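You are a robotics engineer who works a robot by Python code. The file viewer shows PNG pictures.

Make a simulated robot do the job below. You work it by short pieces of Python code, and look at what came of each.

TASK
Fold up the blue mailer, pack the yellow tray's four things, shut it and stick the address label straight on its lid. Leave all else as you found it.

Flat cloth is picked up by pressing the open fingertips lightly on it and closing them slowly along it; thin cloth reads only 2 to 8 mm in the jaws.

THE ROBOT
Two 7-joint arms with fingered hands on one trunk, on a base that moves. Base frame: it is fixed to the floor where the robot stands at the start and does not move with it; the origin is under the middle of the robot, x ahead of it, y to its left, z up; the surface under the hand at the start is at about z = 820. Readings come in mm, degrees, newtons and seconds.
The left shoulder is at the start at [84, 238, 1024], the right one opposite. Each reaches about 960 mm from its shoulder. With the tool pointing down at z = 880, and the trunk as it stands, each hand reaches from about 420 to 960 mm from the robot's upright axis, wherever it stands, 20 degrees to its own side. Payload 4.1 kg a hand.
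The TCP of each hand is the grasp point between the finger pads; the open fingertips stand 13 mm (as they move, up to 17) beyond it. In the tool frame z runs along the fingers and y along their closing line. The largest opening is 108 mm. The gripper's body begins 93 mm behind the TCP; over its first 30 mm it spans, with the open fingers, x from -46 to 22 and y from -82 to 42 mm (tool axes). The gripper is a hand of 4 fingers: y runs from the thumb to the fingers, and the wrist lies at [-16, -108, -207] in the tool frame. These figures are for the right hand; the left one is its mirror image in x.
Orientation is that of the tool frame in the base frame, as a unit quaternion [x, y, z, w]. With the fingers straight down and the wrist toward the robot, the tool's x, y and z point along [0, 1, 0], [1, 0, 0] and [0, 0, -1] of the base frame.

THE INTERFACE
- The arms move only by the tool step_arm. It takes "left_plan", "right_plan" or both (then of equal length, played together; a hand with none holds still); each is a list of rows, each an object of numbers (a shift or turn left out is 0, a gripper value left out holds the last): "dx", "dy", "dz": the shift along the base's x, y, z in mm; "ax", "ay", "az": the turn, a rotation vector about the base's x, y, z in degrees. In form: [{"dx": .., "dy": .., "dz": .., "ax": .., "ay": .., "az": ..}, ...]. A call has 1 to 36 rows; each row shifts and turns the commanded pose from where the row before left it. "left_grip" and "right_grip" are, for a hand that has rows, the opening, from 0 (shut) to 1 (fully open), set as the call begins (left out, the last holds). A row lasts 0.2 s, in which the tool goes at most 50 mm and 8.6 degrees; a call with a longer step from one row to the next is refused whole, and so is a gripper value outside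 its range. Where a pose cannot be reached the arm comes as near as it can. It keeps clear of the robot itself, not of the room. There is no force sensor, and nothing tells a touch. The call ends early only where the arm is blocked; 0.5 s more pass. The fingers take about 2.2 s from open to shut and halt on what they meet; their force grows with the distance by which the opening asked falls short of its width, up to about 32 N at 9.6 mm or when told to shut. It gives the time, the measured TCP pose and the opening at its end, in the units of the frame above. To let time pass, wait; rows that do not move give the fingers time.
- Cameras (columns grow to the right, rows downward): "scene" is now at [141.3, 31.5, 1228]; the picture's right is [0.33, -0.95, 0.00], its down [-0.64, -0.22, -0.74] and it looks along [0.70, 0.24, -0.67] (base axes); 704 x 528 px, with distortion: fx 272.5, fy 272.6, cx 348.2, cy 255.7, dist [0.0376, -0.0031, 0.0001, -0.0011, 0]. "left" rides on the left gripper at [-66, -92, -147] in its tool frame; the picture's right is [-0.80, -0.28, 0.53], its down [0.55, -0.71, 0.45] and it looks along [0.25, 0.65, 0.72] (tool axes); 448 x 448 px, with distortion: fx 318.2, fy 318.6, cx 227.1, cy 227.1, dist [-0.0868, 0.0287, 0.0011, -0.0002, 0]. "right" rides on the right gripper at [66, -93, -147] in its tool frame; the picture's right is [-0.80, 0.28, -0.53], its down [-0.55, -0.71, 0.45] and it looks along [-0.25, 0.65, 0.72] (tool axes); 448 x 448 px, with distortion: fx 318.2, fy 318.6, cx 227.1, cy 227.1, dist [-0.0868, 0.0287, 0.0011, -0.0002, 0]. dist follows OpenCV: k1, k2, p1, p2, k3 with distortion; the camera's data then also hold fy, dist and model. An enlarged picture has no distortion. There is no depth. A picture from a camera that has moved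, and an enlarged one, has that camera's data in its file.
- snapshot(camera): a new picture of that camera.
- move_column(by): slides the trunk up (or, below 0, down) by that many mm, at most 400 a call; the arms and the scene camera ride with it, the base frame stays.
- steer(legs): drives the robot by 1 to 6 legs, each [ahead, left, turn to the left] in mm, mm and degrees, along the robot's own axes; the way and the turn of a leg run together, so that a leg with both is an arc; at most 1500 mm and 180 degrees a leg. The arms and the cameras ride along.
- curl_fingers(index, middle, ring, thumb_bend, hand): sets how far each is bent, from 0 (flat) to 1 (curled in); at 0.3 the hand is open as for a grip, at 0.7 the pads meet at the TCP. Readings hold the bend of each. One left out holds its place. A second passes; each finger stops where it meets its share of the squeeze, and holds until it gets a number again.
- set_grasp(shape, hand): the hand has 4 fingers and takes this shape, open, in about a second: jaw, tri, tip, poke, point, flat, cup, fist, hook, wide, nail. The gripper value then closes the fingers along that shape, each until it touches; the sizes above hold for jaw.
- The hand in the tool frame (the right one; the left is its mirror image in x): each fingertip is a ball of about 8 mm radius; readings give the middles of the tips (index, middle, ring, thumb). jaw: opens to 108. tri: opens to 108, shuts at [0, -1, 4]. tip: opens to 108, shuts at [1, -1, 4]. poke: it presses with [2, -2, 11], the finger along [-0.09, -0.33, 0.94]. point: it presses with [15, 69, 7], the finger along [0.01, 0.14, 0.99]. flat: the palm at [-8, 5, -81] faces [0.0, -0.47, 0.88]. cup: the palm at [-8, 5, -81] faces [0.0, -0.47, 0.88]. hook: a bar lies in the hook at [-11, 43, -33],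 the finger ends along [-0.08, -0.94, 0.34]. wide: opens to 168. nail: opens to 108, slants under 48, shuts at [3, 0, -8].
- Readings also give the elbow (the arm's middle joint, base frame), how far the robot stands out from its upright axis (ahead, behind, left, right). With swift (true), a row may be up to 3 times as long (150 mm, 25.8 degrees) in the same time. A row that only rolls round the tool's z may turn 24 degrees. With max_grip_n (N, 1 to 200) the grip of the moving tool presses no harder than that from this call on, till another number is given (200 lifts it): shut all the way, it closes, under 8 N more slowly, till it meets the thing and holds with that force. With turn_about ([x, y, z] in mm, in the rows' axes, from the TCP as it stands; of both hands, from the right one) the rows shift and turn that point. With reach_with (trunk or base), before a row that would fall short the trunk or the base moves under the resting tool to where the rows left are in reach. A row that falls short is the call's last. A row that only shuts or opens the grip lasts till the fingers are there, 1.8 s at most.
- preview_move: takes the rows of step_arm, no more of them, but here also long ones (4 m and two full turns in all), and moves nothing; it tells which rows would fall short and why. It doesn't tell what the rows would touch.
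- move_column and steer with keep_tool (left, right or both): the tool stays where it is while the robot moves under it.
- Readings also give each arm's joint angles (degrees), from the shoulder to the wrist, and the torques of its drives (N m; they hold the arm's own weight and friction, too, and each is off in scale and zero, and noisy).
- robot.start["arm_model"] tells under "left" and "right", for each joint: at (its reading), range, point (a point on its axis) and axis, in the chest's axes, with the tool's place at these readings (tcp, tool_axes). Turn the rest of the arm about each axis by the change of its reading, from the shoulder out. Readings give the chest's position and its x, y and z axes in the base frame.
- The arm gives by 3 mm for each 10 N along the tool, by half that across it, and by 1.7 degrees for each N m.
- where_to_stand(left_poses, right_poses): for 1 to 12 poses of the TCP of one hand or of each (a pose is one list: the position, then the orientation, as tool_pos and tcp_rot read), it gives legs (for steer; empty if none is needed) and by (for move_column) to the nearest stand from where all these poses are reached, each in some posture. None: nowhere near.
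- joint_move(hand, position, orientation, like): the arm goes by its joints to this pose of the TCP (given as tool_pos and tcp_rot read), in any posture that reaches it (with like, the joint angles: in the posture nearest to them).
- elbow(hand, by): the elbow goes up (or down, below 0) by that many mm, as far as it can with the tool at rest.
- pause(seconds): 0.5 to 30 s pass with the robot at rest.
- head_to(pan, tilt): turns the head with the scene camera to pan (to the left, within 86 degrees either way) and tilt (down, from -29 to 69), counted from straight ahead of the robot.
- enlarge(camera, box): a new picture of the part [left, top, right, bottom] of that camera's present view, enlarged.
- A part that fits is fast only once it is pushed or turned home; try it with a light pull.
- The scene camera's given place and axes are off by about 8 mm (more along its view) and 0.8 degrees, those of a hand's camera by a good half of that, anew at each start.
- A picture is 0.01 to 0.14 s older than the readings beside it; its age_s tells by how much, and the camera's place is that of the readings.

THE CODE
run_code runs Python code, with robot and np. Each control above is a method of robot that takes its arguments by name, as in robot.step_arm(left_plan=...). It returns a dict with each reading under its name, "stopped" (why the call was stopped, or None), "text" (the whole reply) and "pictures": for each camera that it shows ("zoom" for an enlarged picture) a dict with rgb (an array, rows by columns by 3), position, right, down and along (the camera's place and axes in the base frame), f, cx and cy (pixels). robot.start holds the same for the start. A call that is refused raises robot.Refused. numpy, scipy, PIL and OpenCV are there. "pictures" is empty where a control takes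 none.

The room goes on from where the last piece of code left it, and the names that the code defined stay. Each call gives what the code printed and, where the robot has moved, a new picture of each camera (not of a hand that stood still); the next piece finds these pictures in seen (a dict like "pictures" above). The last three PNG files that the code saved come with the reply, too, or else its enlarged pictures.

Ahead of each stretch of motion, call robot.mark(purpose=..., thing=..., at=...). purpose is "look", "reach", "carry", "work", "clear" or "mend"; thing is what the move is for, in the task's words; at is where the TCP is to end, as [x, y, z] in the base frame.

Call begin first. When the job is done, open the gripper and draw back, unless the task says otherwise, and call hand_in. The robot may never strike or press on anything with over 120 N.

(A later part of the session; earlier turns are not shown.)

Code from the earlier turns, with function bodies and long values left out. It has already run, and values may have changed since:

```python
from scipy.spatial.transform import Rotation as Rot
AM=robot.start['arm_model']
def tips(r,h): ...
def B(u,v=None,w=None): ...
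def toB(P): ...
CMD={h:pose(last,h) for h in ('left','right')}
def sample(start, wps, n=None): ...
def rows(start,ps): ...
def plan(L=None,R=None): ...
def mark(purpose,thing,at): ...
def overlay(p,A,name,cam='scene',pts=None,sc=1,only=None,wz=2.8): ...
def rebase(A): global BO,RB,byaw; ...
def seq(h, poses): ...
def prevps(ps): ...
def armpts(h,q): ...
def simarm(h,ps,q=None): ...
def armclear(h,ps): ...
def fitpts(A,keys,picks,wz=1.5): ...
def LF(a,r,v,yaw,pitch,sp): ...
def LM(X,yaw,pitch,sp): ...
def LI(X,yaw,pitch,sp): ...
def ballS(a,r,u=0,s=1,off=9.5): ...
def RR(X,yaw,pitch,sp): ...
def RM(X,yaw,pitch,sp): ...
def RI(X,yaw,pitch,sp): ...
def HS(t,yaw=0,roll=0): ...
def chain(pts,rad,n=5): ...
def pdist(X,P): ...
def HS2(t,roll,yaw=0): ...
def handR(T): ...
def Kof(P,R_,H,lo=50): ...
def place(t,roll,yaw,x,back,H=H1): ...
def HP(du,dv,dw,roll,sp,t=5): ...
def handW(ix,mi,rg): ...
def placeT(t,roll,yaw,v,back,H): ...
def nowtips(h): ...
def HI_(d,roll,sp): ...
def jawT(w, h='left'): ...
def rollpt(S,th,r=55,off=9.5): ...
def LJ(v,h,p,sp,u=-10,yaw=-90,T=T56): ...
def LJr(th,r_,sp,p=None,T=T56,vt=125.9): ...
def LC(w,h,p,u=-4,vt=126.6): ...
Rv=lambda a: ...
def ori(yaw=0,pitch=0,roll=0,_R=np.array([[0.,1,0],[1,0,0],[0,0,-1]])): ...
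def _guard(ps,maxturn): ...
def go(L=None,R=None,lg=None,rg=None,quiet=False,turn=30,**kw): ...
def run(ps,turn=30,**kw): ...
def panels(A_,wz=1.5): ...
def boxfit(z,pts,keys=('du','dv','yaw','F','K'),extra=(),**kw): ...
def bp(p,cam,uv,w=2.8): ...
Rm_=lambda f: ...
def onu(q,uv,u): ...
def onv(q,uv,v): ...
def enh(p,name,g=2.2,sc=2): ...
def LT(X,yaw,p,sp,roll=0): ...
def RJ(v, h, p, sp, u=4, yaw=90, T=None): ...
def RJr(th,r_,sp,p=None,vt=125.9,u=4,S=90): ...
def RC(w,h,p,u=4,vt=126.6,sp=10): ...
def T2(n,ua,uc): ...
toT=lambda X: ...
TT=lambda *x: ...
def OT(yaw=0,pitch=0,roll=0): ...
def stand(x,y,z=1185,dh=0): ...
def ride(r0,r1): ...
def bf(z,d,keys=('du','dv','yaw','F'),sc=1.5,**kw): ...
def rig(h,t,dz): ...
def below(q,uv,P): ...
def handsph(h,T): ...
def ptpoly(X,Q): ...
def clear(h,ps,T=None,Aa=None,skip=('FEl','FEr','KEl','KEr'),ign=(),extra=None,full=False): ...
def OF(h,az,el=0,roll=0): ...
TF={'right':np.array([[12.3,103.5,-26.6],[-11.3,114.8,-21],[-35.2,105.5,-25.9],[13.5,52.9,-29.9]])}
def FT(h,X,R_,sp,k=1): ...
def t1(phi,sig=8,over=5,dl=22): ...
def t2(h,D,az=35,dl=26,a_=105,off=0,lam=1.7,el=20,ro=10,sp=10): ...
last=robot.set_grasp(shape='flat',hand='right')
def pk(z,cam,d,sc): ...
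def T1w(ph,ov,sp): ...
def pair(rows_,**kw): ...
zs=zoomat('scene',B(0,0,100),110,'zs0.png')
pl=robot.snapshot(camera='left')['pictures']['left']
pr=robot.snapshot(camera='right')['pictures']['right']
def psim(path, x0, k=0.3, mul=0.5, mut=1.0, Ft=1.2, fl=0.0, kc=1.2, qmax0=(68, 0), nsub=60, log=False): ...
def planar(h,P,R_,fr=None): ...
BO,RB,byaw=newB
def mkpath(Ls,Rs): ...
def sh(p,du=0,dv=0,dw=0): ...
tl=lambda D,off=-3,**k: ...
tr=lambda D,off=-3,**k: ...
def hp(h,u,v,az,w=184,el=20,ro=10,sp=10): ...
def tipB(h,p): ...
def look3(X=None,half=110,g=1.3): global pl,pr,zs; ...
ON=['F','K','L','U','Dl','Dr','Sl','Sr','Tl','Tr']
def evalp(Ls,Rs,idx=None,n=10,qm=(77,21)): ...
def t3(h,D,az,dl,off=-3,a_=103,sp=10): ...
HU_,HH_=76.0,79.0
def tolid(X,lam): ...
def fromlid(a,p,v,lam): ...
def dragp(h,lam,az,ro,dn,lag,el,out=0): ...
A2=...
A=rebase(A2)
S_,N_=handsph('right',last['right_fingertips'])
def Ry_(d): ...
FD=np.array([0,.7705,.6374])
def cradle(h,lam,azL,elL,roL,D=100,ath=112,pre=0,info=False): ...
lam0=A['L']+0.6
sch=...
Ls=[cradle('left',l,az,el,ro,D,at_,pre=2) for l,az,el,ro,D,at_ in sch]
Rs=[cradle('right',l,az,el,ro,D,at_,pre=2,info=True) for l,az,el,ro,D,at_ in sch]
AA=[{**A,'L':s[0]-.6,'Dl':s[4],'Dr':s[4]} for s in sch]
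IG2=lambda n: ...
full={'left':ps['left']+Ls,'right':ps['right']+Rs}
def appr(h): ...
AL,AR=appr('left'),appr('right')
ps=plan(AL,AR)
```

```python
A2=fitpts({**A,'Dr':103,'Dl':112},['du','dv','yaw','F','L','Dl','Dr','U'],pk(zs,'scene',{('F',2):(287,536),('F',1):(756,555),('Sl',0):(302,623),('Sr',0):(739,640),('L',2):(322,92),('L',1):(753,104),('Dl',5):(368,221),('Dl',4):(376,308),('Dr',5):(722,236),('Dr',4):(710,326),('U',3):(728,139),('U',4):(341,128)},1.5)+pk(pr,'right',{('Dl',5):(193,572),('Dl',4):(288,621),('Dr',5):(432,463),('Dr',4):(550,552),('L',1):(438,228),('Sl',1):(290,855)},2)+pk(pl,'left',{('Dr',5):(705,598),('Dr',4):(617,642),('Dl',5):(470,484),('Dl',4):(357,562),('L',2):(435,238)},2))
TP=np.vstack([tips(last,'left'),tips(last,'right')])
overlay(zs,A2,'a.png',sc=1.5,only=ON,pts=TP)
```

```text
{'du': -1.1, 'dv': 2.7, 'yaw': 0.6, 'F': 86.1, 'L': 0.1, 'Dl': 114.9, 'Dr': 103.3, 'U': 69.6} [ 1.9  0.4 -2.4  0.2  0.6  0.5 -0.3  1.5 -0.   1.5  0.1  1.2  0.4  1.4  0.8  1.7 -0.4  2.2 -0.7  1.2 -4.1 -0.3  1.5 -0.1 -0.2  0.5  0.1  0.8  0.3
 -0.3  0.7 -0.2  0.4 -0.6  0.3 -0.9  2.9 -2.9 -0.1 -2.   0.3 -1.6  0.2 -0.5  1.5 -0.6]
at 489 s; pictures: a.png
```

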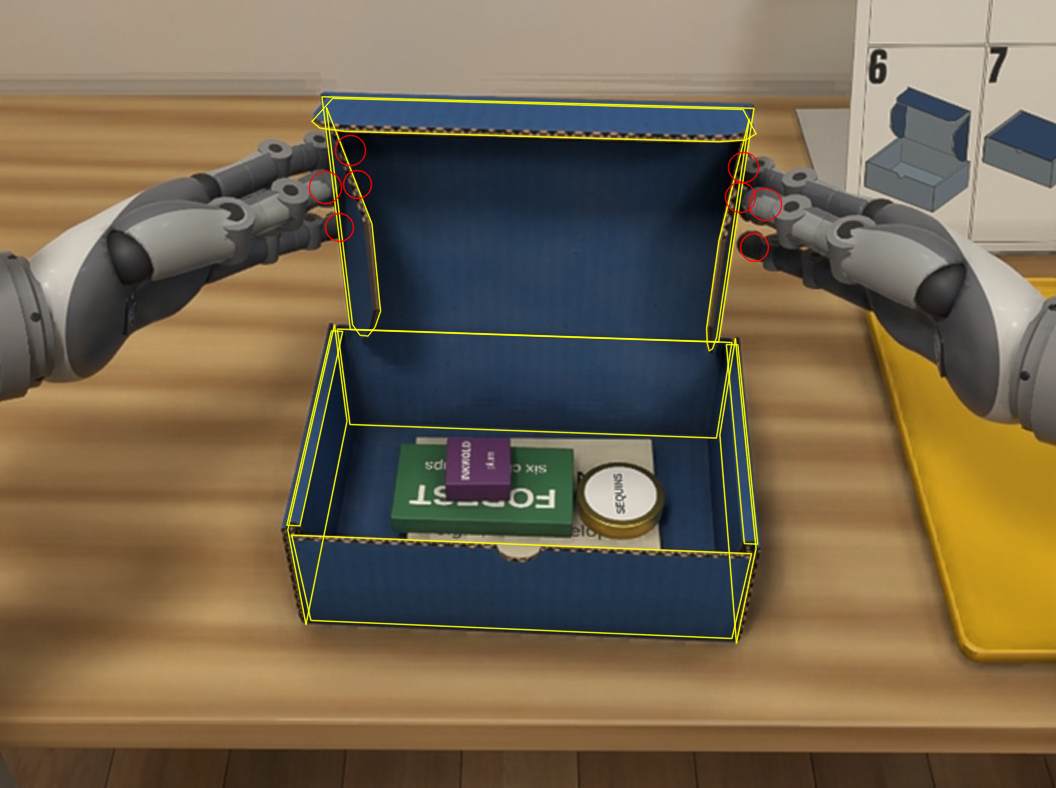

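```python
A=rebase(A2);print(toT(BO),byaw)
sch=[(7,40,16,3,107,113),(14,41,18,3,107,109),(21,43,20,3,106,106),(28,46,23,3,104,105),(35,50,26,3,102,105),(42,55,29,3,98,106),(48,60,32,3,93,108)]
Ls=[sh(cradle('left',l,az,el,ro,D,at_,pre=2),0,1.2) for l,az,el,ro,D,at_ in sch];Rs=[sh(cradle('right',l,az,el,ro,D,at_,pre=2),0,1.2) for l,az,el,ro,D,at_ in sch]
print([tipB('left',p) for p in [CMD['left']]+Ls])
mark('work','lid of the blue mailer',Rs[2][0])
run({'left':Ls[:3],'right':Rs[:3]});look3()
```

```text
[ 133.33 -449.59    0.  ] 8.922203631755714
[array([ 98.7,  98.5, 161.1]), array([ 89.2, 102.8, 157.3]), array([ 80.3, 102.8, 152.8]), array([ 72.3, 102.6, 148.3]), array([ 64.2, 102.5, 144. ]), array([ 56.8, 102. , 139.9]), array([ 48.9, 101.7, 135.3]), array([ 41.9, 102.4, 131.1])]
t 489.8 stopped None
  left B [-41.7  83.1 137.9] err [ 1.2 -0.4 -0.4] [-0.3 -0.3  0.4] flat 0.0 q [17, 38, -23, 120, 68, -32, 53]
     tips [[59.3, 103.3, 173.4], [73.3, 103.1, 147.9], [67.5, 114.6, 126.1], [8.6, 106.5, 166.0]]
  right B [-41.2 -81.9 139.8] err [ 1.8 -0.9  1.5] [ 0.1 -0.1 -0.6] flat 0.0 q [18, 47, -38, 122, 32, -18, 90]
     tips [[59.7, -100.4, 173.3], [72.4, -102.4, 150.9], [68.1, -114.1, 125.9], [8.1, -103.7, 167.6]]
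  elbows [-448.  439.   83.] [-400. -514.  115.]
at 490 s; pictures: scene, right, left, a.png, b.png, c.png
```

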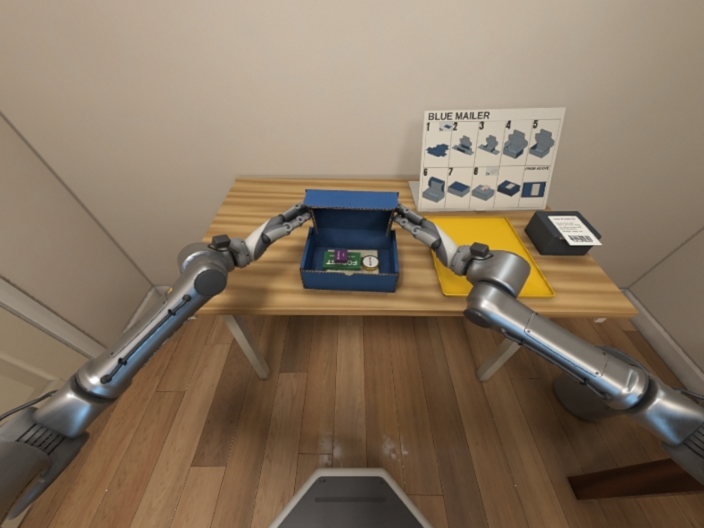

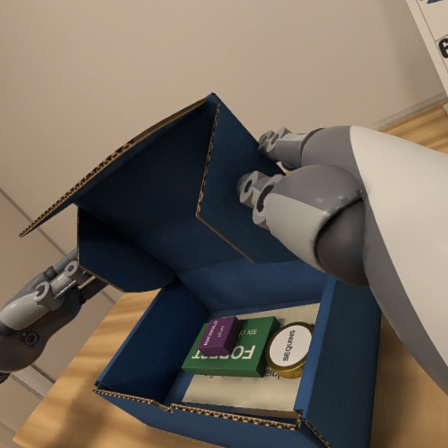

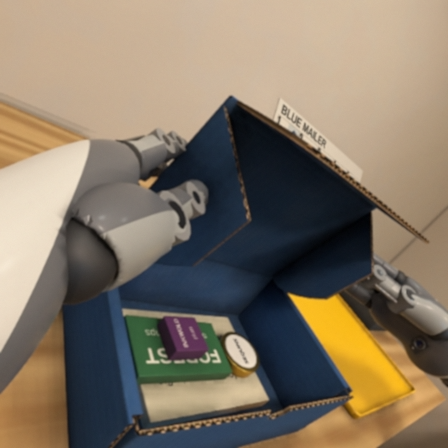

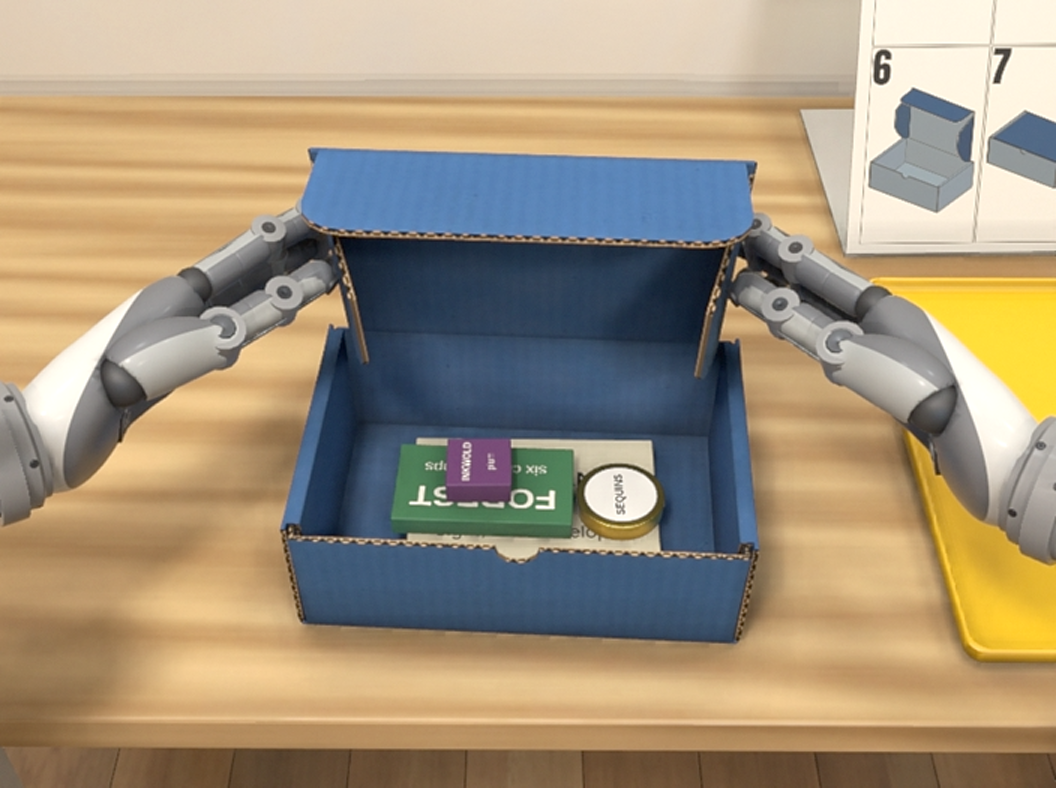

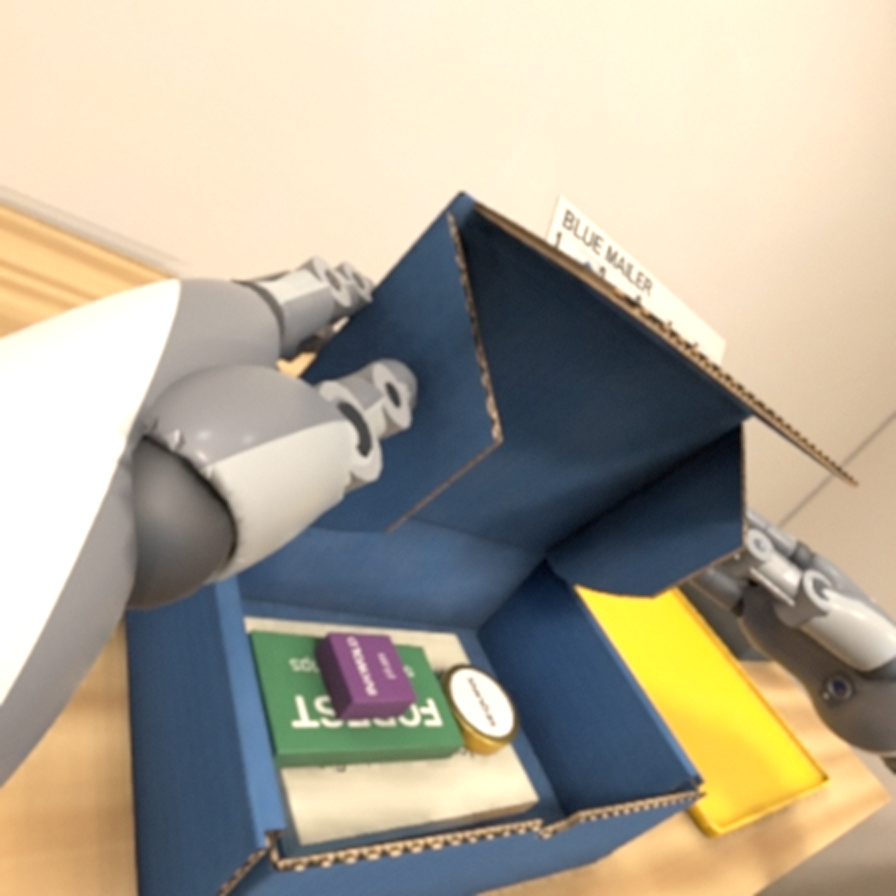

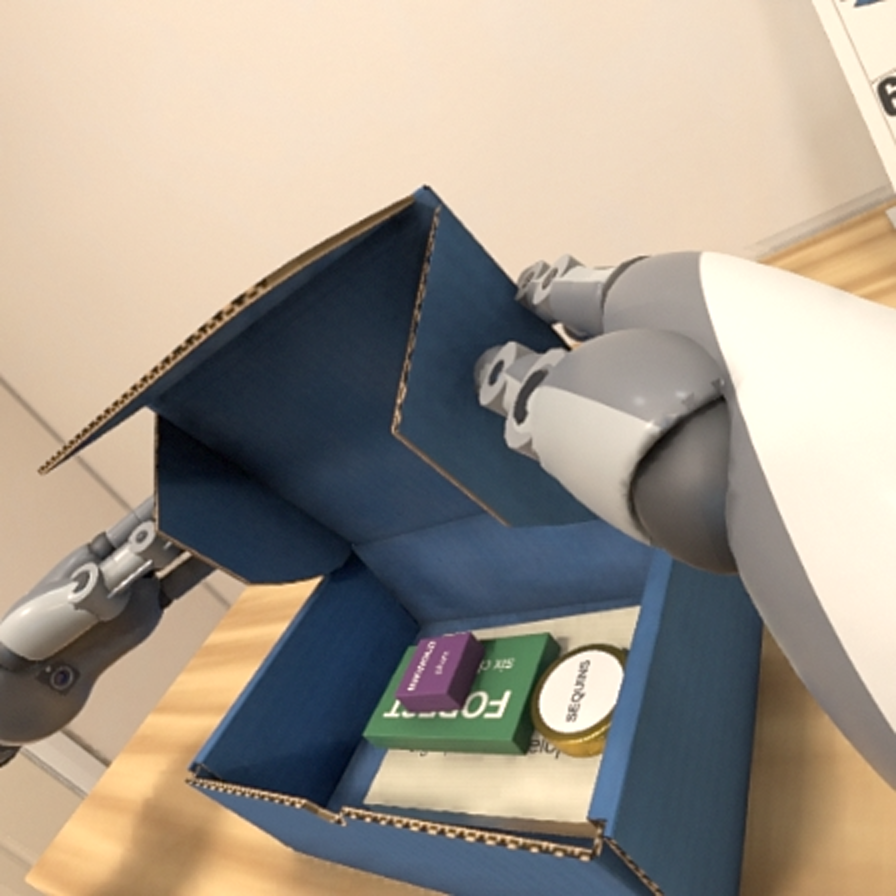

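```python
def dense(h):
    S,N=handsph(h,np.array(TF[h]));o=[]
    for k in range(3):
        c=S[6*k:6*k+6]
        for i in range(5): o+=list(np.linspace(c[i],c[i+1],5)[:-1])
        o.append(c[5])
    return np.array(o)
DS={h:dense(h) for h in ('left','right')}
def lidpress(h,lam,az,el,ro,a,v,pre=1.5,k=1,info=False):
    s=-1 if h=='right' else 1;R_=OF(h,az,el,ro);Q=np.array([fromlid(0,0,-105,lam),fromlid(150,0,-105,lam),fromlid(150,0,105,lam),fromlid(0,0,105,lam)])
    for p in np.arange(-60,0,.25):
        P=FT(h,fromlid(a,p,s*v,lam),R_,10,k)[0];X=toB(P+DS[h][:,:3]@R_.T);d=ptpoly(X,Q)-DS[h][:,3]-1.4
        if d.min()<-pre: break
    if info: j=d.argmin();print(h,lam,'p',p,'finger',j//21,'contact',tolid(X[j],lam).round(0),'tips',[tolid(x,lam).round(0).tolist() for x in toB(P+TF[h]@R_.T)])
    return (P,R_)
def azel(h,R_):
    s=1 if h=='right' else -1;f=RB.T@R_@FD;az=np.degrees(np.arctan2(s*f[1],f[0]));el=-np.degrees(np.arcsin(f[2]))
    ro=min(np.arange(-90,180,1.),key=lambda r:np.linalg.norm(OF(h,az,el,r)-R_));return round(az),round(el),ro
def two(f): return f('left'),f('right')
seqs={}
for h in ('left','right'):
    ps=[cradle(h,28,46,23,3,104,105,pre=2),cradle(h,35,50,26,3,102,105,pre=2),cradle(h,42,57,31,4,97,108,pre=2)]
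    if h=='left': print([(azel(h,p[1]),tolid(tipB(h,p),l).round(0)) for p,l in zip(ps,(28,35,42))])
    ps+=[lidpress(h,46,49,11,43,64,96,info=h=='left'),lidpress(h,49,52,17,48,68,90,info=h=='left'),lidpress(h,52,55,23,53,72,84,info=h=='left')]
    seqs[h]=[sh(p,0,1.2) for p in ps]
AA=[{**A,'L':l-.6,'Dl':d,'Dr':d} for l,d in zip((28,35,42,46,49,52),(104,102,97,89,89,89))]
for h,n in (('left','Dl'),('right','Dr')):
    print(clear(h,seqs[h],Aa=AA,ign=IG2(n)));print(armclear(h,seqs[h]));print(np.array([q for q,_ in simarm(h,seqs[h])]).round(0))
print(prevps(seqs)[:100])
```

```text
[((42, 3, np.float64(23.0)), array([ 63., -20., 101.])), ((44, 2, np.float64(29.0)), array([ 61., -19., 101.])), ((46, 4, np.float64(38.0)), array([ 61., -17., 101.]))]
left 46 p -12.5 finger 0 contact [101.  -8. 106.] tips [[90.0, -11.0, 91.0], [64.0, -12.0, 96.0], [51.0, -2.0, 116.0], [115.0, 29.0, 109.0]]
left 49 p -10.75 finger 2 contact [ 56.  -3. 112.] tips [[94.0, -10.0, 84.0], [68.0, -11.0, 90.0], [56.0, -3.0, 112.0], [122.0, 25.0, 107.0]]
left 52 p -12.0 finger 2 contact [ 61.  -7. 107.] tips [[98.0, -12.0, 78.0], [72.0, -12.0, 84.0], [61.0, -7.0, 107.0], [128.0, 18.0, 105.0]]
[(16, 'th4', 'Dl'), (16, 'th4', 'Dl'), (16, 'th4', 'Dl'), (9, 'th4', 'Dl'), (8, 'th4', 'Dl'), (7, 'th4', 'Dl')]
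(144, array([ 31.,  56., -34., 120.,  81., -48.,  25.]))
[[ 17.  41. -25. 118.  75. -29.  43.]
 [ 18.  44. -27. 117.  81. -27.  32.]
 [ 19.  47. -28. 118.  81. -30.  25.]
 [ 22.  51. -30. 120.  79. -36.  28.]
 [ 26.  53. -32. 120.  79. -42.  27.]
 [ 31.  56. -34. 120.  81. -48.  25.]]
[(12, 'th4', 'Dr'), (12, 'th4', 'Dr'), (12, 'th4', 'Dr'), (6, 'th4', 'Dr'), (5, 'th4', 'Dr'), (4, 'th4', 'Dr')]
(148, array([ 58.,  73., -82., 125.,  48., -14.,  67.]))
[[ 19.  49. -42. 120.  32. -13.  85.]
 [ 20.  52. -45. 119.  31.  -9.  80.]
 [ 23.  57. -50. 119.  30.  -9.  77.]
 [ 32.  64. -58. 122.  33. -12.  77.]
 [ 43.  69. -69. 124.  39. -13.  74.]
 [ 58.  73. -82. 125.  48. -14.  67.]]
every row is in reach
left fingertips at the last pose, as now bent (base frame): [[418.0, 449.0, 97
at 490 s; pictures: scene
```

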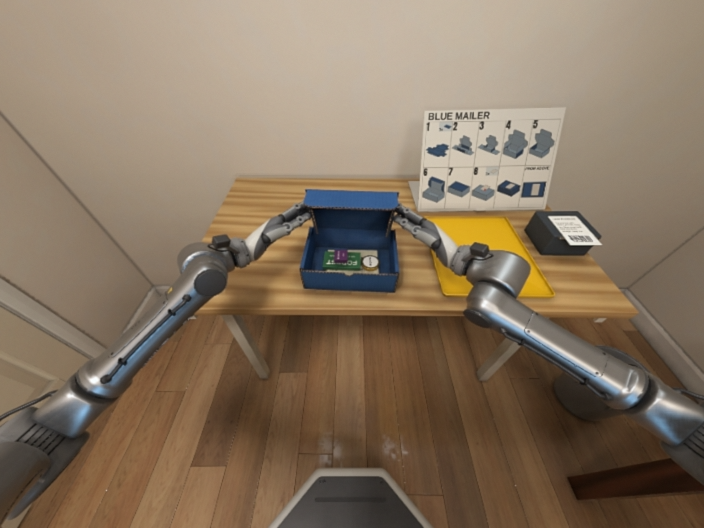

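```python
Lq=[cradle('left',28,46,23,3,104,105,pre=2),cradle('left',35,50,26,3,102,105,pre=2),cradle('left',41,57,29,4,97,108,pre=2)]
Lq+=[lidpress('left',45,55,7,42,66,95,info=True),lidpress('left',48,63,11,46,70,90,info=True),lidpress('left',50,71,15,50,75,86,info=True),lidpress('left',51,77,19,54,80,84,info=True)]
Lz=[lidpress('left',l,az,el,ro,a,v,info=True) for l,az,el,ro,a,v in [(58,78,22,60,82,84),(66,78,25,67,84,84),(78,78,29,78,86,84),(90,78,33,88,88,84)]]
ls=[28,35,41,45,48,50,51,58,66,78,90]
AA=[{**A,'L':l-.6,'Dl':d,'Dr':d,'U':u} for l,d,u in zip(ls,(104,102,97,90,89,89,89,89,89,89,89),(70,)*7+(105,105,100,90))]
print(clear('left',Lq+Lz,Aa=AA,ign=IG2('Dl')));print(armclear('left',Lq+Lz));print(np.array([q for q,_ in simarm('left',Lq+Lz)]).round(0))
print(prevps(seq('left',sample(CMD['left'],[p+(10,) for p in Lq+Lz])))[:100])
def tuckpt(lam,U,r,v,off=9.4):
    l,th=np.radians([lam,lam+U]);H=fromlid(150,0,v,lam);return H+r*np.array([-np.sin(th),0,np.cos(th)])+off*np.array([np.cos(th),0,np.sin(th)])
for az,el,ro in [(25,45,85),(30,35,80),(35,30,70),(20,50,90)]:
    p=FT('right',tuckpt(52,70,46,20,25),OF('right',az,el,ro),10);ps=sample(CMD['right'],[p]);print(az,el,ro,armclear('right',ps),prevps({'right':ps})[:40],toB(p[0]+TF['right']@p[1].T).round(0).tolist())
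```

```text
left 45 p -13.0 finger 0 contact [100.  -8. 107.] tips [[93.0, -10.0, 93.0], [66.0, -13.0, 95.0], [50.0, -4.0, 114.0], [114.0, 30.0, 115.0]]
left 48 p -12.5 finger 2 contact [ 54.  -6. 109.] tips [[97.0, -11.0, 90.0], [70.0, -12.0, 90.0], [54.0, -6.0, 109.0], [118.0, 25.0, 119.0]]
left 50 p -10.5 finger 2 contact [ 57.  -7. 105.] tips [[102.0, -9.0, 88.0], [75.0, -10.0, 86.0], [57.0, -7.0, 105.0], [121.0, 21.0, 124.0]]
left 51 p -9.5 finger 0 contact [106.  -7.  87.] tips [[106.0, -7.0, 87.0], [80.0, -9.0, 84.0], [62.0, -9.0, 103.0], [123.0, 17.0, 128.0]]
left 58 p -8.25 finger 0 contact [109.  -7.  87.] tips [[109.0, -7.0, 87.0], [82.0, -8.0, 84.0], [64.0, -9.0, 102.0], [126.0, 13.0, 130.0]]
left 66 p -7.25 finger 1 contact [84. -7. 84.] tips [[111.0, -8.0, 87.0], [84.0, -7.0, 84.0], [65.0, -9.0, 102.0], [128.0, 8.0, 132.0]]
left 78 p -7.25 finger 1 contact [86. -7. 84.] tips [[112.0, -10.0, 89.0], [86.0, -7.0, 84.0], [66.0, -10.0, 101.0], [128.0, -1.0, 136.0]]
left 90 p -7.25 finger 1 contact [88. -7. 84.] tips [[114.0, -12.0, 90.0], [88.0, -7.0, 84.0], [67.0, -10.0, 99.0], [126.0, -10.0, 139.0]]
[(15, 'th4', 'Dl'), (15, 'th4', 'Dl'), (15, 'th4', 'Dl'), (16, 'th4', 'Dl'), (19, 'th5', 'L'), (19, 'th5', 'L'), (19, 'th5', 'L'), (19, 'th5', 'L'), (19, 'th5', 'L'), (17, 'rg5', 'Il'), (6, 'rg5', 'Tl')]
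(144, array([ 38.,  52., -34., 107.,  92., -68., -35.]))
[[ 17.  41. -25. 118.  74. -29.  43.]
 [ 18.  44. -27. 117.  80. -27.  32.]
 [ 19.  47. -28. 117.  86. -29.  21.]
 [ 23.  50. -28. 113.  99. -38.   8.]
 [ 27.  50. -25. 108. 105. -51.  -1.]
 [ 32.  48. -24. 103. 108. -63.  -9.]
 [ 36.  48. -24.  99. 108. -71. -14.]
 [ 37.  49. -26. 100. 105. -72. -18.]
 [ 37.  50. -27. 103. 102. -71. -22.]
 [ 37.  51. -30. 105.  97. -69. -28.]
 [ 38.  52. -34. 107.  92. -68. -35.]]
every row is in reach
left fingertips at the last pose, as now bent (base frame): [[371.0, 452.0, 91
25 45 85 (184, array([ 105.,   46., -107.,  143.,   46.,  -66.,  119.])) every row is in reach
right fingertips a [[-113.0, 38.0, 176.0], [-94.0, 20.0, 168.0], [-94.0, -6.0, 172.0], [-160.0, 20.0, 184.0]]
30 35 80 (180, array([  97.,   48., -113.,  143.,   22.,  -70.,  124.])) right hand would fall short: row 18 (row [[-114.0, 36.0, 176.0], [-94.0, 20.0, 168.0], [-93.0, -6.0, 169.0], [-161.0, 16.0, 176.0]]
35 30 70 (178, array([  90.,   51., -113.,  143.,    9.,  -66.,  129.])) every row is in reach
right fingertips a [[-114.0, 34.0, 179.0], [-94.0, 20.0, 168.0], [-93.0, -6.0, 164.0], [-161.0, 15.0, 176.0]]
20 50 90 (184, array([ 90.,  43., -85., 143.,  60., -85., 106.])) every row is in reach
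right fingertips a [[-112.0, 39.0, 176.0], [-94.0, 20.0, 168.0], [-94.0, -5.0, 175.0], [-159.0, 23.0, 188.0]]
at 490 s; pictures: scene
```

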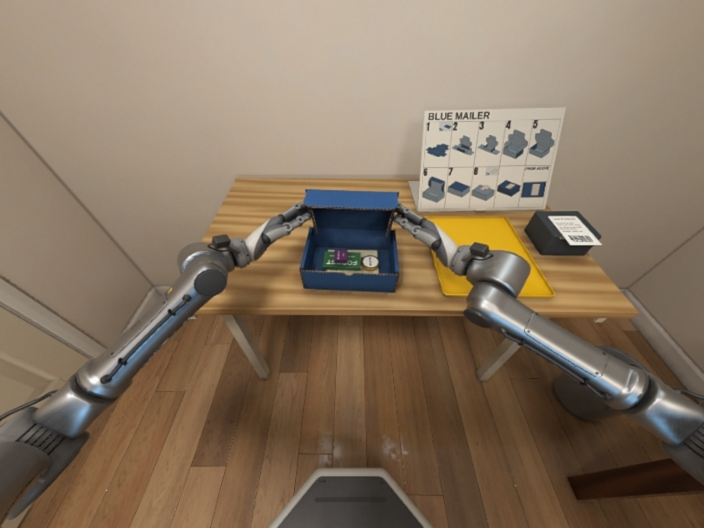

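```python
Rq=[cradle('right',28,46,23,3,104,105,pre=2),cradle('right',35,50,26,3,102,105,pre=2),cradle('right',41,54,28,4,99,107,pre=2),cradle('right',45,56,30,4,95,108,pre=2)]
print(last['trunk travel left (down, up)'],toB(armpts('right',np.array(last['right_joint angles'])))[[1,3,5]].round(0), [AM['right'][k] if 0 else '' for k in ()])
q_=simarm('right',sample(CMD['right'],[p+(10,) for p in Rq]))[-1][0]
for az,el,ro,v in [(50,15,45,-30),(60,15,45,-30),(60,15,45,10),(65,20,50,0),(70,15,45,10),(60,25,55,0),(55,5,35,-20),(65,8,35,0)]:
    R_=OF('right',az,el,ro);w=[FT('right',tuckpt(50,70,46,-140,35),R_,15,2),FT('right',tuckpt(50,70,46,v,20),R_,15,2),FT('right',tuckpt(56,106,44,v),R_,15,2),FT('right',tuckpt(66,106,38,v),R_,15,2)]
    ps=sample(Rq[-1],w);o=simarm('right',ps,q_);print(az,el,ro,v,np.array([q for q,_ in o]).round(0)[[len(o)//2,-1]].tolist(),round(max(q[3] for q,_ in o)),prevps({'right':Rq+ps})[:44].split('\n')[0],clear('right',w[-1:],Aa={**A,'L':65.4,'U':106,'Dl':89,'Dr':89},ign=[('rg5','U'),('rg4','U')]))
```

```text
[-693.0, 247.0] [[-546. -268.  368.]
 [-401. -517.  114.]
 [-153. -289.  168.]] []
50 15 45 -30 [[44.0, 84.0, -79.0, 140.0, -23.0, -14.0, 137.0], [40.0, 61.0, -80.0, 133.0, -13.0, -28.0, 119.0]] 141 every row is in reach [(6, 'md5', 'U')]
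60 15 45 -30 [[42.0, 86.0, -75.0, 135.0, -14.0, 3.0, 125.0], [44.0, 66.0, -81.0, 129.0, -6.0, -11.0, 112.0]] 135 every row is in reach [(10, 'md5', 'U')]
60 15 45 10 [[45.0, 85.0, -77.0, 135.0, -14.0, 1.0, 127.0], [46.0, 60.0, -83.0, 129.0, -4.0, -18.0, 111.0]] 136 every row is in reach [(10, 'md5', 'U')]
65 20 50 0 [[65.0, 87.0, -96.0, 133.0, -13.0, 7.0, 124.0], [59.0, 64.0, -94.0, 128.0, 0.0, -12.0, 108.0]] 134 every row is in reach [(12, 'md5', 'U')]
70 15 45 10 [[55.0, 86.0, -87.0, 129.0, -5.0, 16.0, 115.0], [54.0, 63.0, -89.0, 124.0, 4.0, -2.0, 103.0]] 130 every row is in reach [(10, 'rg3', 'U')]
60 25 55 0 [[84.0, 86.0, -116.0, 136.0, -18.0, -2.0, 130.0], [67.0, 63.0, -101.0, 132.0, 1.0, -23.0, 111.0]] 138 every row is in reach [(11, 'md5', 'U')]
55 5 35 -20 [[15.0, 75.0, -50.0, 134.0, -13.0, 2.0, 124.0], [23.0, 55.0, -63.0, 127.0, -8.0, -10.0, 109.0]] 135 every row is in reach [(7, 'md5', 'U')]
65 8 35 0 [[33.0, 81.0, -66.0, 131.0, -0.0, 12.0, 116.0], [37.0, 60.0, -74.0, 124.0, 4.0, -2.0, 105.0]] 132 every row is in reach [(10, 'md5', 'U')]
at 490 s; pictures: scene
```

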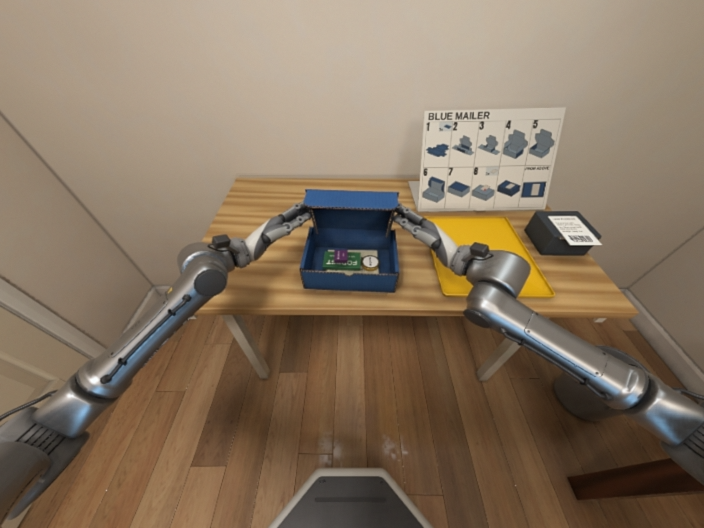

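```python
Rq=[cradle('right',28,46,23,3,104,105,pre=2),cradle('right',35,50,26,3,102,105,pre=2),cradle('right',41,54,28,4,99,107,pre=2),cradle('right',45,56,31,4,95,108,pre=1.5),cradle('right',48,58,33,4,92,110,pre=1),cradle('right',50,59,35,4,89,112,pre=0),cradle('right',50,59,36,4,86,113,pre=-1)]
Lq=[sh(p,0,1.2) for p in Lq];Rq=[sh(p,0,1.2) for p in Rq]
ps={'left':Lq,'right':Rq}
for h in ps:
    rw=rows(CMD[h],ps[h]);print([(round(np.linalg.norm([r['dx'],r['dy'],r['dz']])),round(np.linalg.norm([r['ax'],r['ay'],r['az']]),1)) for r in rw])
print([azel('right',p[1]) for p in Rq])
print(clear('right',Rq,Aa=AA[:7],ign=IG2('Dr')))
```

```text
[(17, np.float64(6.1)), (17, np.float64(6.8)), (17, np.float64(9.4)), (17, np.float64(10.1)), (15, np.float64(10.3)), (15, np.float64(10.5)), (14, np.float64(9.1))]
[(17, np.float64(6.1)), (17, np.float64(6.8)), (15, np.float64(7.4)), (10, np.float64(3.9)), (7, np.float64(3.2)), (4, np.float64(2.2)), (2, np.float64(1.0))]
[(42, 3, np.float64(23.0)), (44, 2, np.float64(29.0)), (46, 1, np.float64(36.0)), (45, 1, np.float64(40.0)), (45, 2, np.float64(43.0)), (45, 3, np.float64(45.0)), (44, 3, np.float64(45.0))]
[(12, 'th4', 'Dr'), (12, 'th4', 'Dr'), (11, 'th4', 'Dr'), (8, 'th4', 'Dr'), (9, 'th4', 'Dr'), (11, 'th4', 'Dr'), (12, 'th4', 'Dr')]
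at 490 s; pictures: none, as the robot has not moved
```

```python
def resamp(h,ps,ts):
    K=[CMD[h]]+[p[:2] for p in ps];o=[]
    for t in ts:
        i=min(int(t),len(K)-2);f=t-i;P0,R0_=K[i];P1,R1_=K[i+1]
        o.append((P0*(1-f)+P1*f,Rot.from_rotvec(Rot.from_matrix(R1_@R0_.T).as_rotvec()*f).as_matrix()@R0_))
    return o
ts=[1,2,2.8,3.55,4.25,4.95,5.65,6.35,7]
ps={'left':resamp('left',Lq,ts),'right':resamp('right',Rq,ts)}
print([round(np.linalg.norm([r['ax'],r['ay'],r['az']]),1) for r in rows(CMD['left'],ps['left'])])
mark('work','lid of the blue mailer',ps['left'][-1][0])
run(ps,turn=70);look3()
```

```text
[np.float64(6.1), np.float64(6.8), np.float64(7.5), np.float64(7.2), np.float64(7.1), np.float64(7.2), np.float64(7.3), np.float64(6.8), np.float64(5.9)]
t 492.1 stopped None
  left B [-61.  160.3  98.3] err [ 0.1 -1.  -0.8] [-0.   0.2 -0.1] flat 103.7 q [37, 51, -28, 100, 111, -67, -15]
     tips [[-3.5, 86.6, 149.6], [20.1, 84.3, 135.3], [34.1, 102.5, 124.5], [-31.4, 127.9, 142.4]]
  right B [ -67.7 -109.5   80.9] err [ 0.3  0.9 -0.1] [ 0.3  0.3 -0.2] flat 103.7 q [18, 55, -46, 121, 23, -12, 73]
     tips [[15.0, -98.8, 143.5], [37.6, -106.7, 131.7], [41.3, -126.7, 112.3], [-28.0, -115.2, 130.4]]
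  elbows [-357.  483.  200.] [-412. -549.  148.]
at 492 s; pictures: scene, right, left, a.png, b.png, c.png
```

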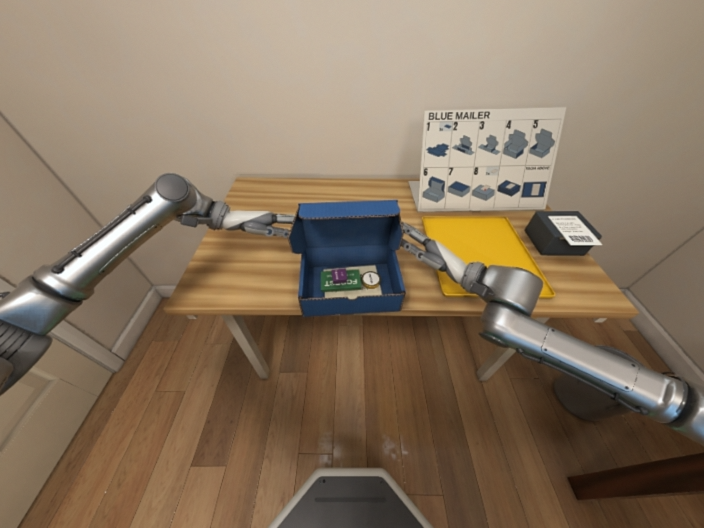

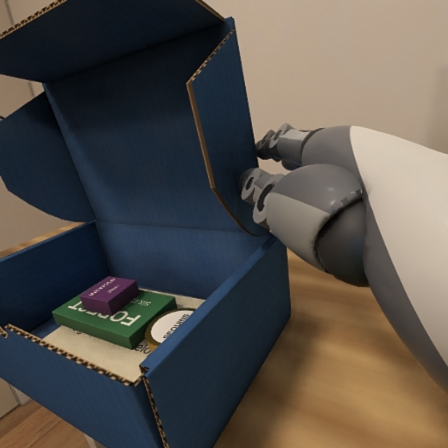

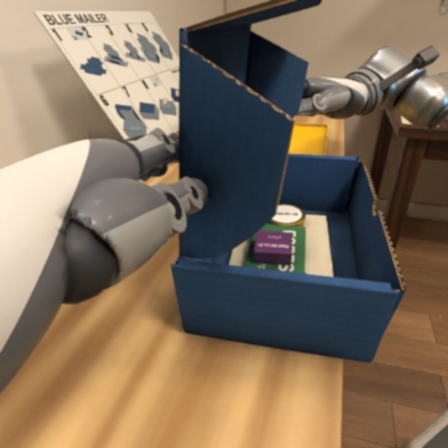

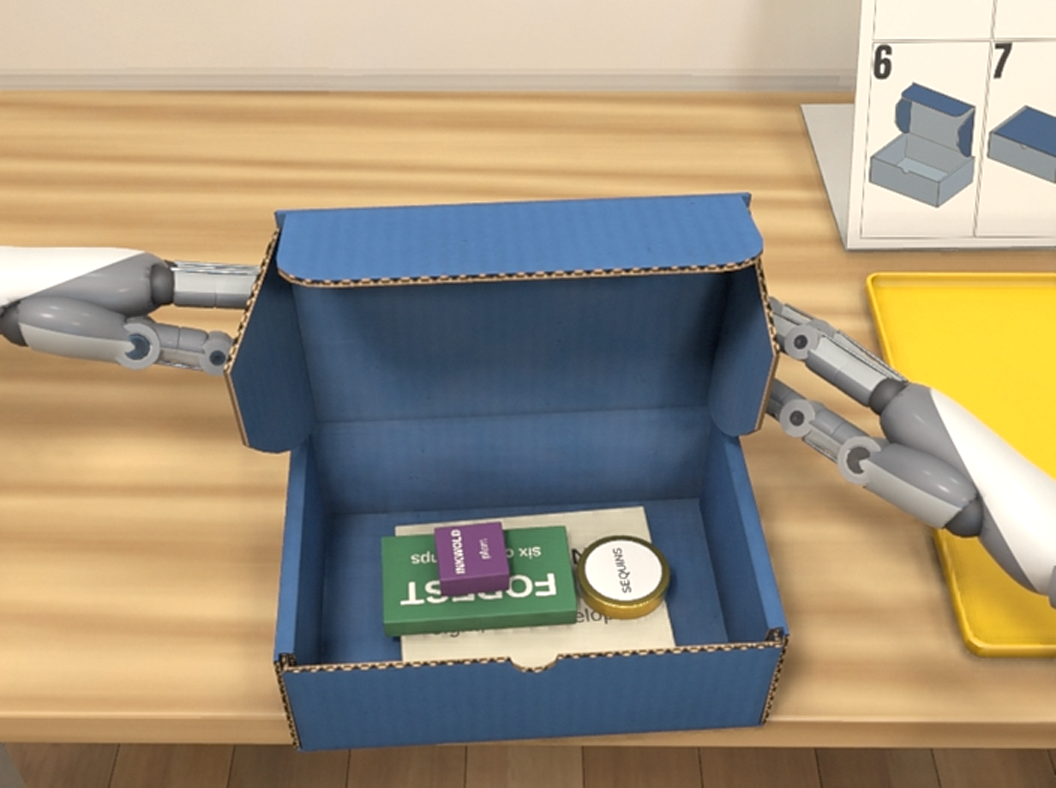

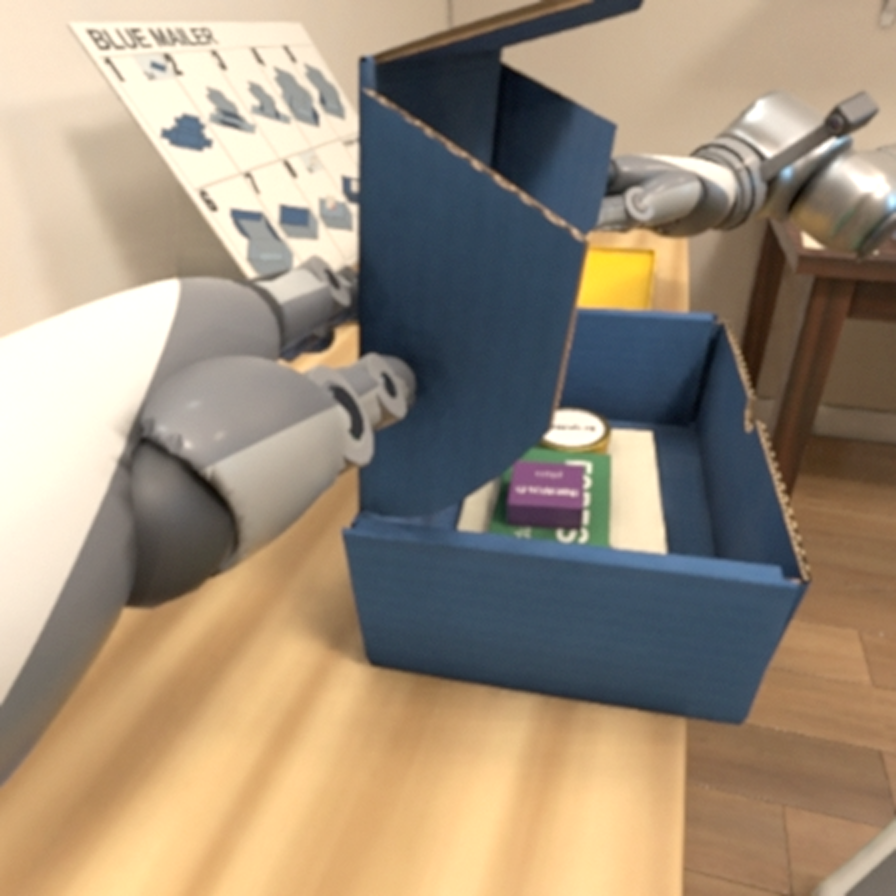

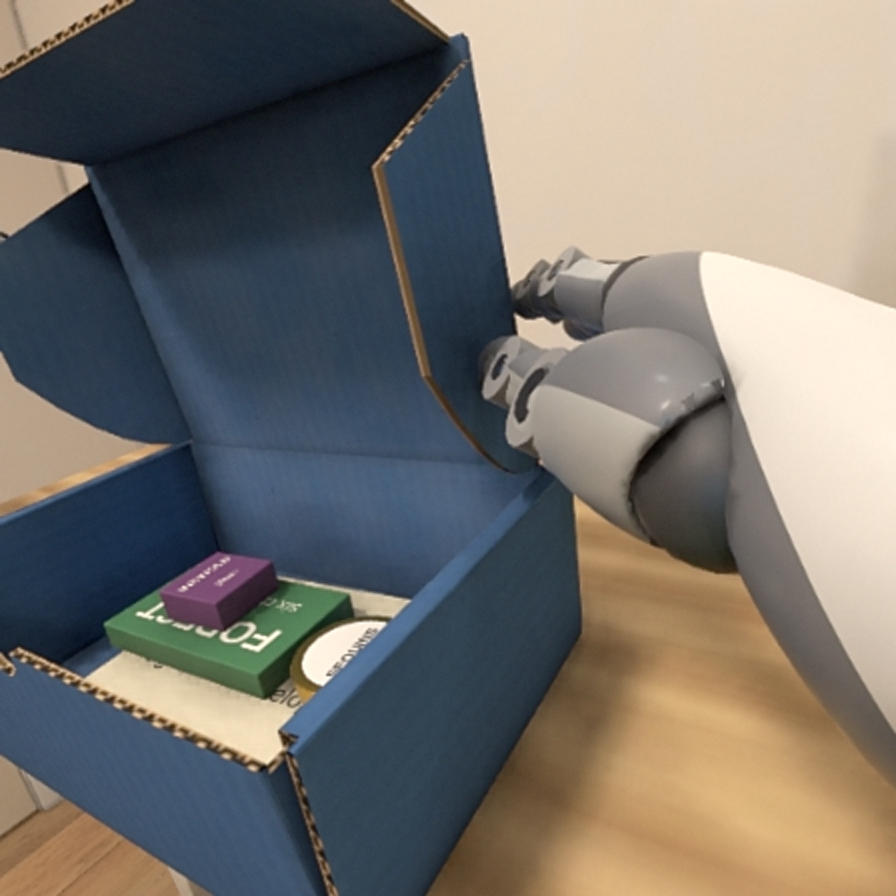

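```python
A2=fitpts({**A,'du':-75,'Dr':75,'Dl':65,'L':12},['du','dv','yaw','F','L','Dl','Dr','U'],pk(zs,'scene',{('F',2):(281,668),('F',1):(785,641),('Sl',0):(297,748),('Sr',0):(765,724),('L',2):(276,211),('L',1):(750,193),('Dl',5):(227,371),('Dl',4):(244,446),('Dr',5):(778,347),('Dr',4):(762,427),('U',3):(730,267),('U',4):(312,285)},1.5)+pk(pr,'right',{('Dr',5):(378,166),('Dr',4):(425,376),('L',1):(466,34),('L',2):(88,167),('Sr',3):(581,632)},2)+pk(pl,'left',{('Dr',5):(614,124),('Dl',5):(585,237),('Dl',4):(553,418),('L',2):(364,57),('Sl',0):(742,723),('Sl',3):(368,661),('Sl',2):(344,528)},2))
TP=np.vstack([tips(last,'left'),tips(last,'right')])
overlay(zs,A2,'a.png',sc=1.5,only=ON,pts=TP);overlay(pl,A2,'b.png',cam='left',sc=2,only=ON);overlay(pr,A2,'c.png',cam='right',sc=2,only=ON)
A=rebase(A2);print(toT(BO),byaw,[toT(B(-78,v,0)).round(0) for v in (116,-116)])
print([tolid(x,A['L']+.6).round(0).tolist() for x in toB(TP)])
```

```text
{'du': -68.9, 'dv': 1.1, 'yaw': 6.8, 'F': 87.0, 'L': 6.5, 'Dl': 71.4, 'Dr': 85.5, 'U': 72.0} [ 2.1  0.2 -1.7  0.4  0.9  3.   0.   1.8  0.4 -0.5  0.3 -0.8  1.2 -1.   2.6 -0.3  0.2  1.5 -1.4  0.1  0.6  0.   3.1 -0.3  0.7  0.8  1.1  1.2 -0.1
  2.5 -0.5  1.6 -0.8  1.4 -0.2  0.4 -0.8  1.5 -1.9  4.4 -2.4  2.1  0.5  0.8  0.8  2.1 -0.   1.6]
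[  64.57 -445.37    0.  ] 15.688473633323522 [array([ -22., -335.,    0.]), array([  -5., -567.,    0.])]
[[70.0, -8.0, 77.0], [53.0, -29.0, 72.0], [40.0, -44.0, 88.0], [66.0, 16.0, 121.0], [65.0, -4.0, -109.0], [50.0, -23.0, -120.0], [31.0, -22.0, -140.0], [57.0, 42.0, -120.0]]
at 492 s; pictures: a.png, b.png, c.png
```

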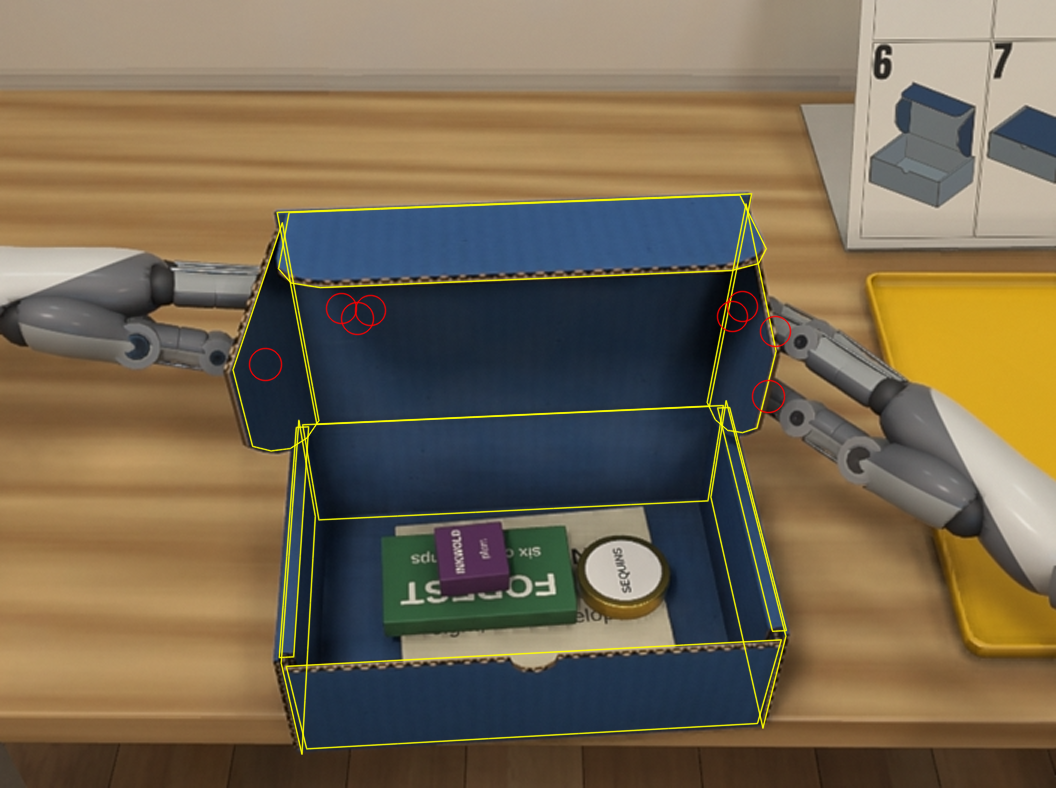

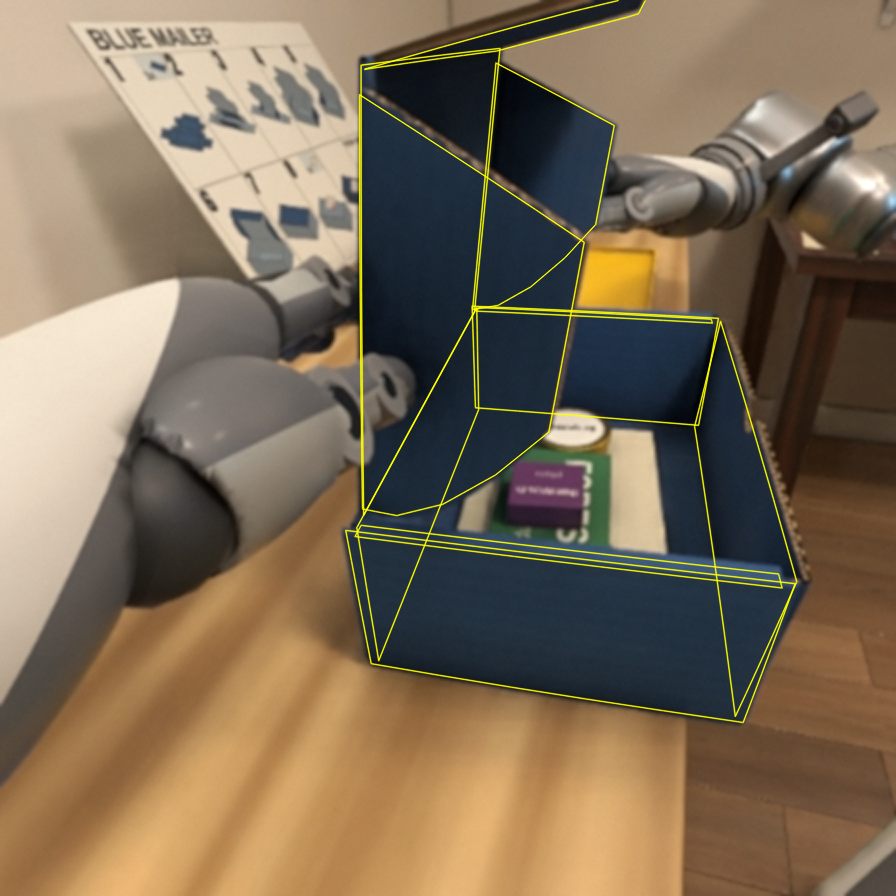

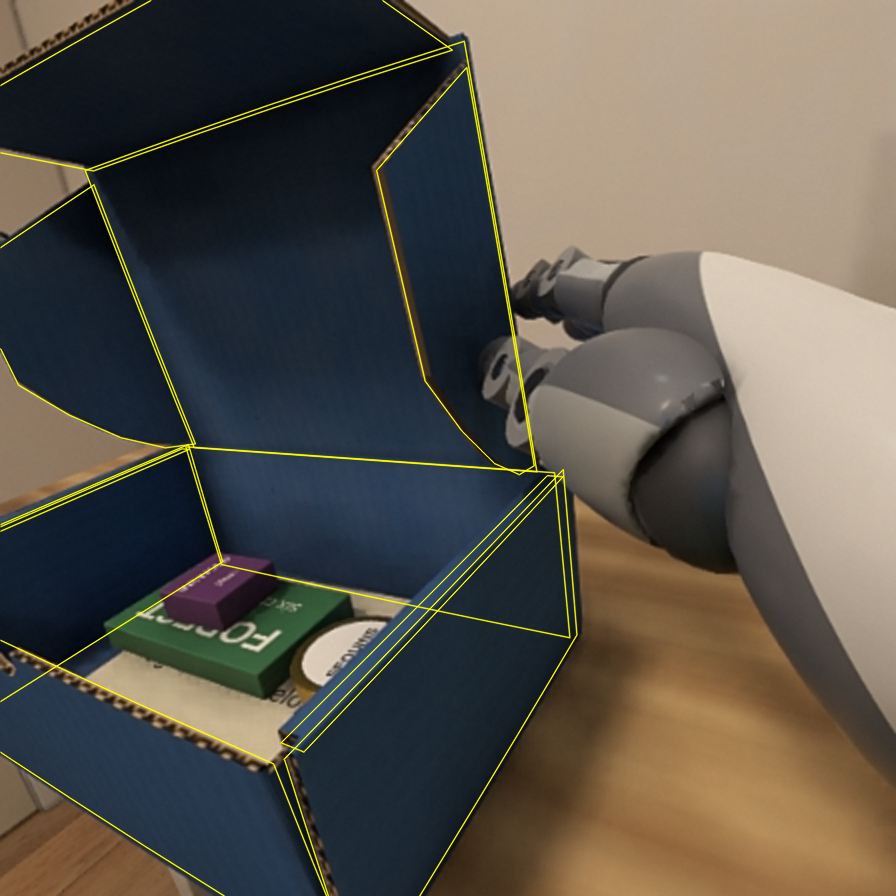

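```python
print(last['left_bend'],last['right_bend'],last['left_shape'])
seenb=set()
def scan(o,name,d=0):
    if isinstance(o,dict):
        for h in ('left','right'):
            if h+'_bend' in o and h+'_fingertips' in o:
                key=(h,str(o[h+'_bend']),o.get(h+'_shape'))
                if key not in seenb: seenb.add(key);print(name,h,o.get(h+'_shape'),o[h+'_bend'],o[h+'_fingertips'][3],o[h+'_fingertips'][1])
        if d<2:
            for k,v in list(o.items()):
                if isinstance(v,(dict,list)) and k!='pictures': scan(v,name+'.'+str(k),d+1)
    elif isinstance(o,list) and d<2:
        for i,v in enumerate(o[:300]):
            if isinstance(v,dict): scan(v,name+'[%d]'%i,d+1)
for n,o in list(globals().items()):
    if not n.startswith('__'): scan(o,n)
scan(robot.start,'start')
```

```text
[0.01, 0.0, 0.0, 0.3] [0.03, 0.0, 0.0, 0.7] flat
ST0 left jaw [0.3, 0.3, 0.3, 0.3] [6.8, -61.1, 1.5] [10.2, 61.7, 3.1]
ST0 right jaw [0.3, 0.3, 0.3, 0.3] [-7.5, -61.3, 2.5] [-9.6, 61.3, 3.8]
last left flat [0.01, 0.0, 0.0, 0.3] [-14.5, 52.7, -29.7] [11.8, 114.7, -20.9]
last right flat [0.03, 0.0, 0.0, 0.7] [14.0, 53.9, -31.0] [-10.5, 114.6, -21.1]
ST4 left nail [0.61, 0.93, 0.95, 0.28] [0.9, -30.4, -9.5] [10.9, -3.3, -51.2]
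STF left nail [0.32, 0.93, 0.95, 0.32] [7.2, -60.6, 2.3] [9.4, -4.0, -49.3]
STF right flat [0.0, 0.0, 0.0, 0.7] [13.8, 53.2, -29.8] [-11.2, 115.3, -21.3]
at 492 s; pictures: none, as the robot has not moved
```

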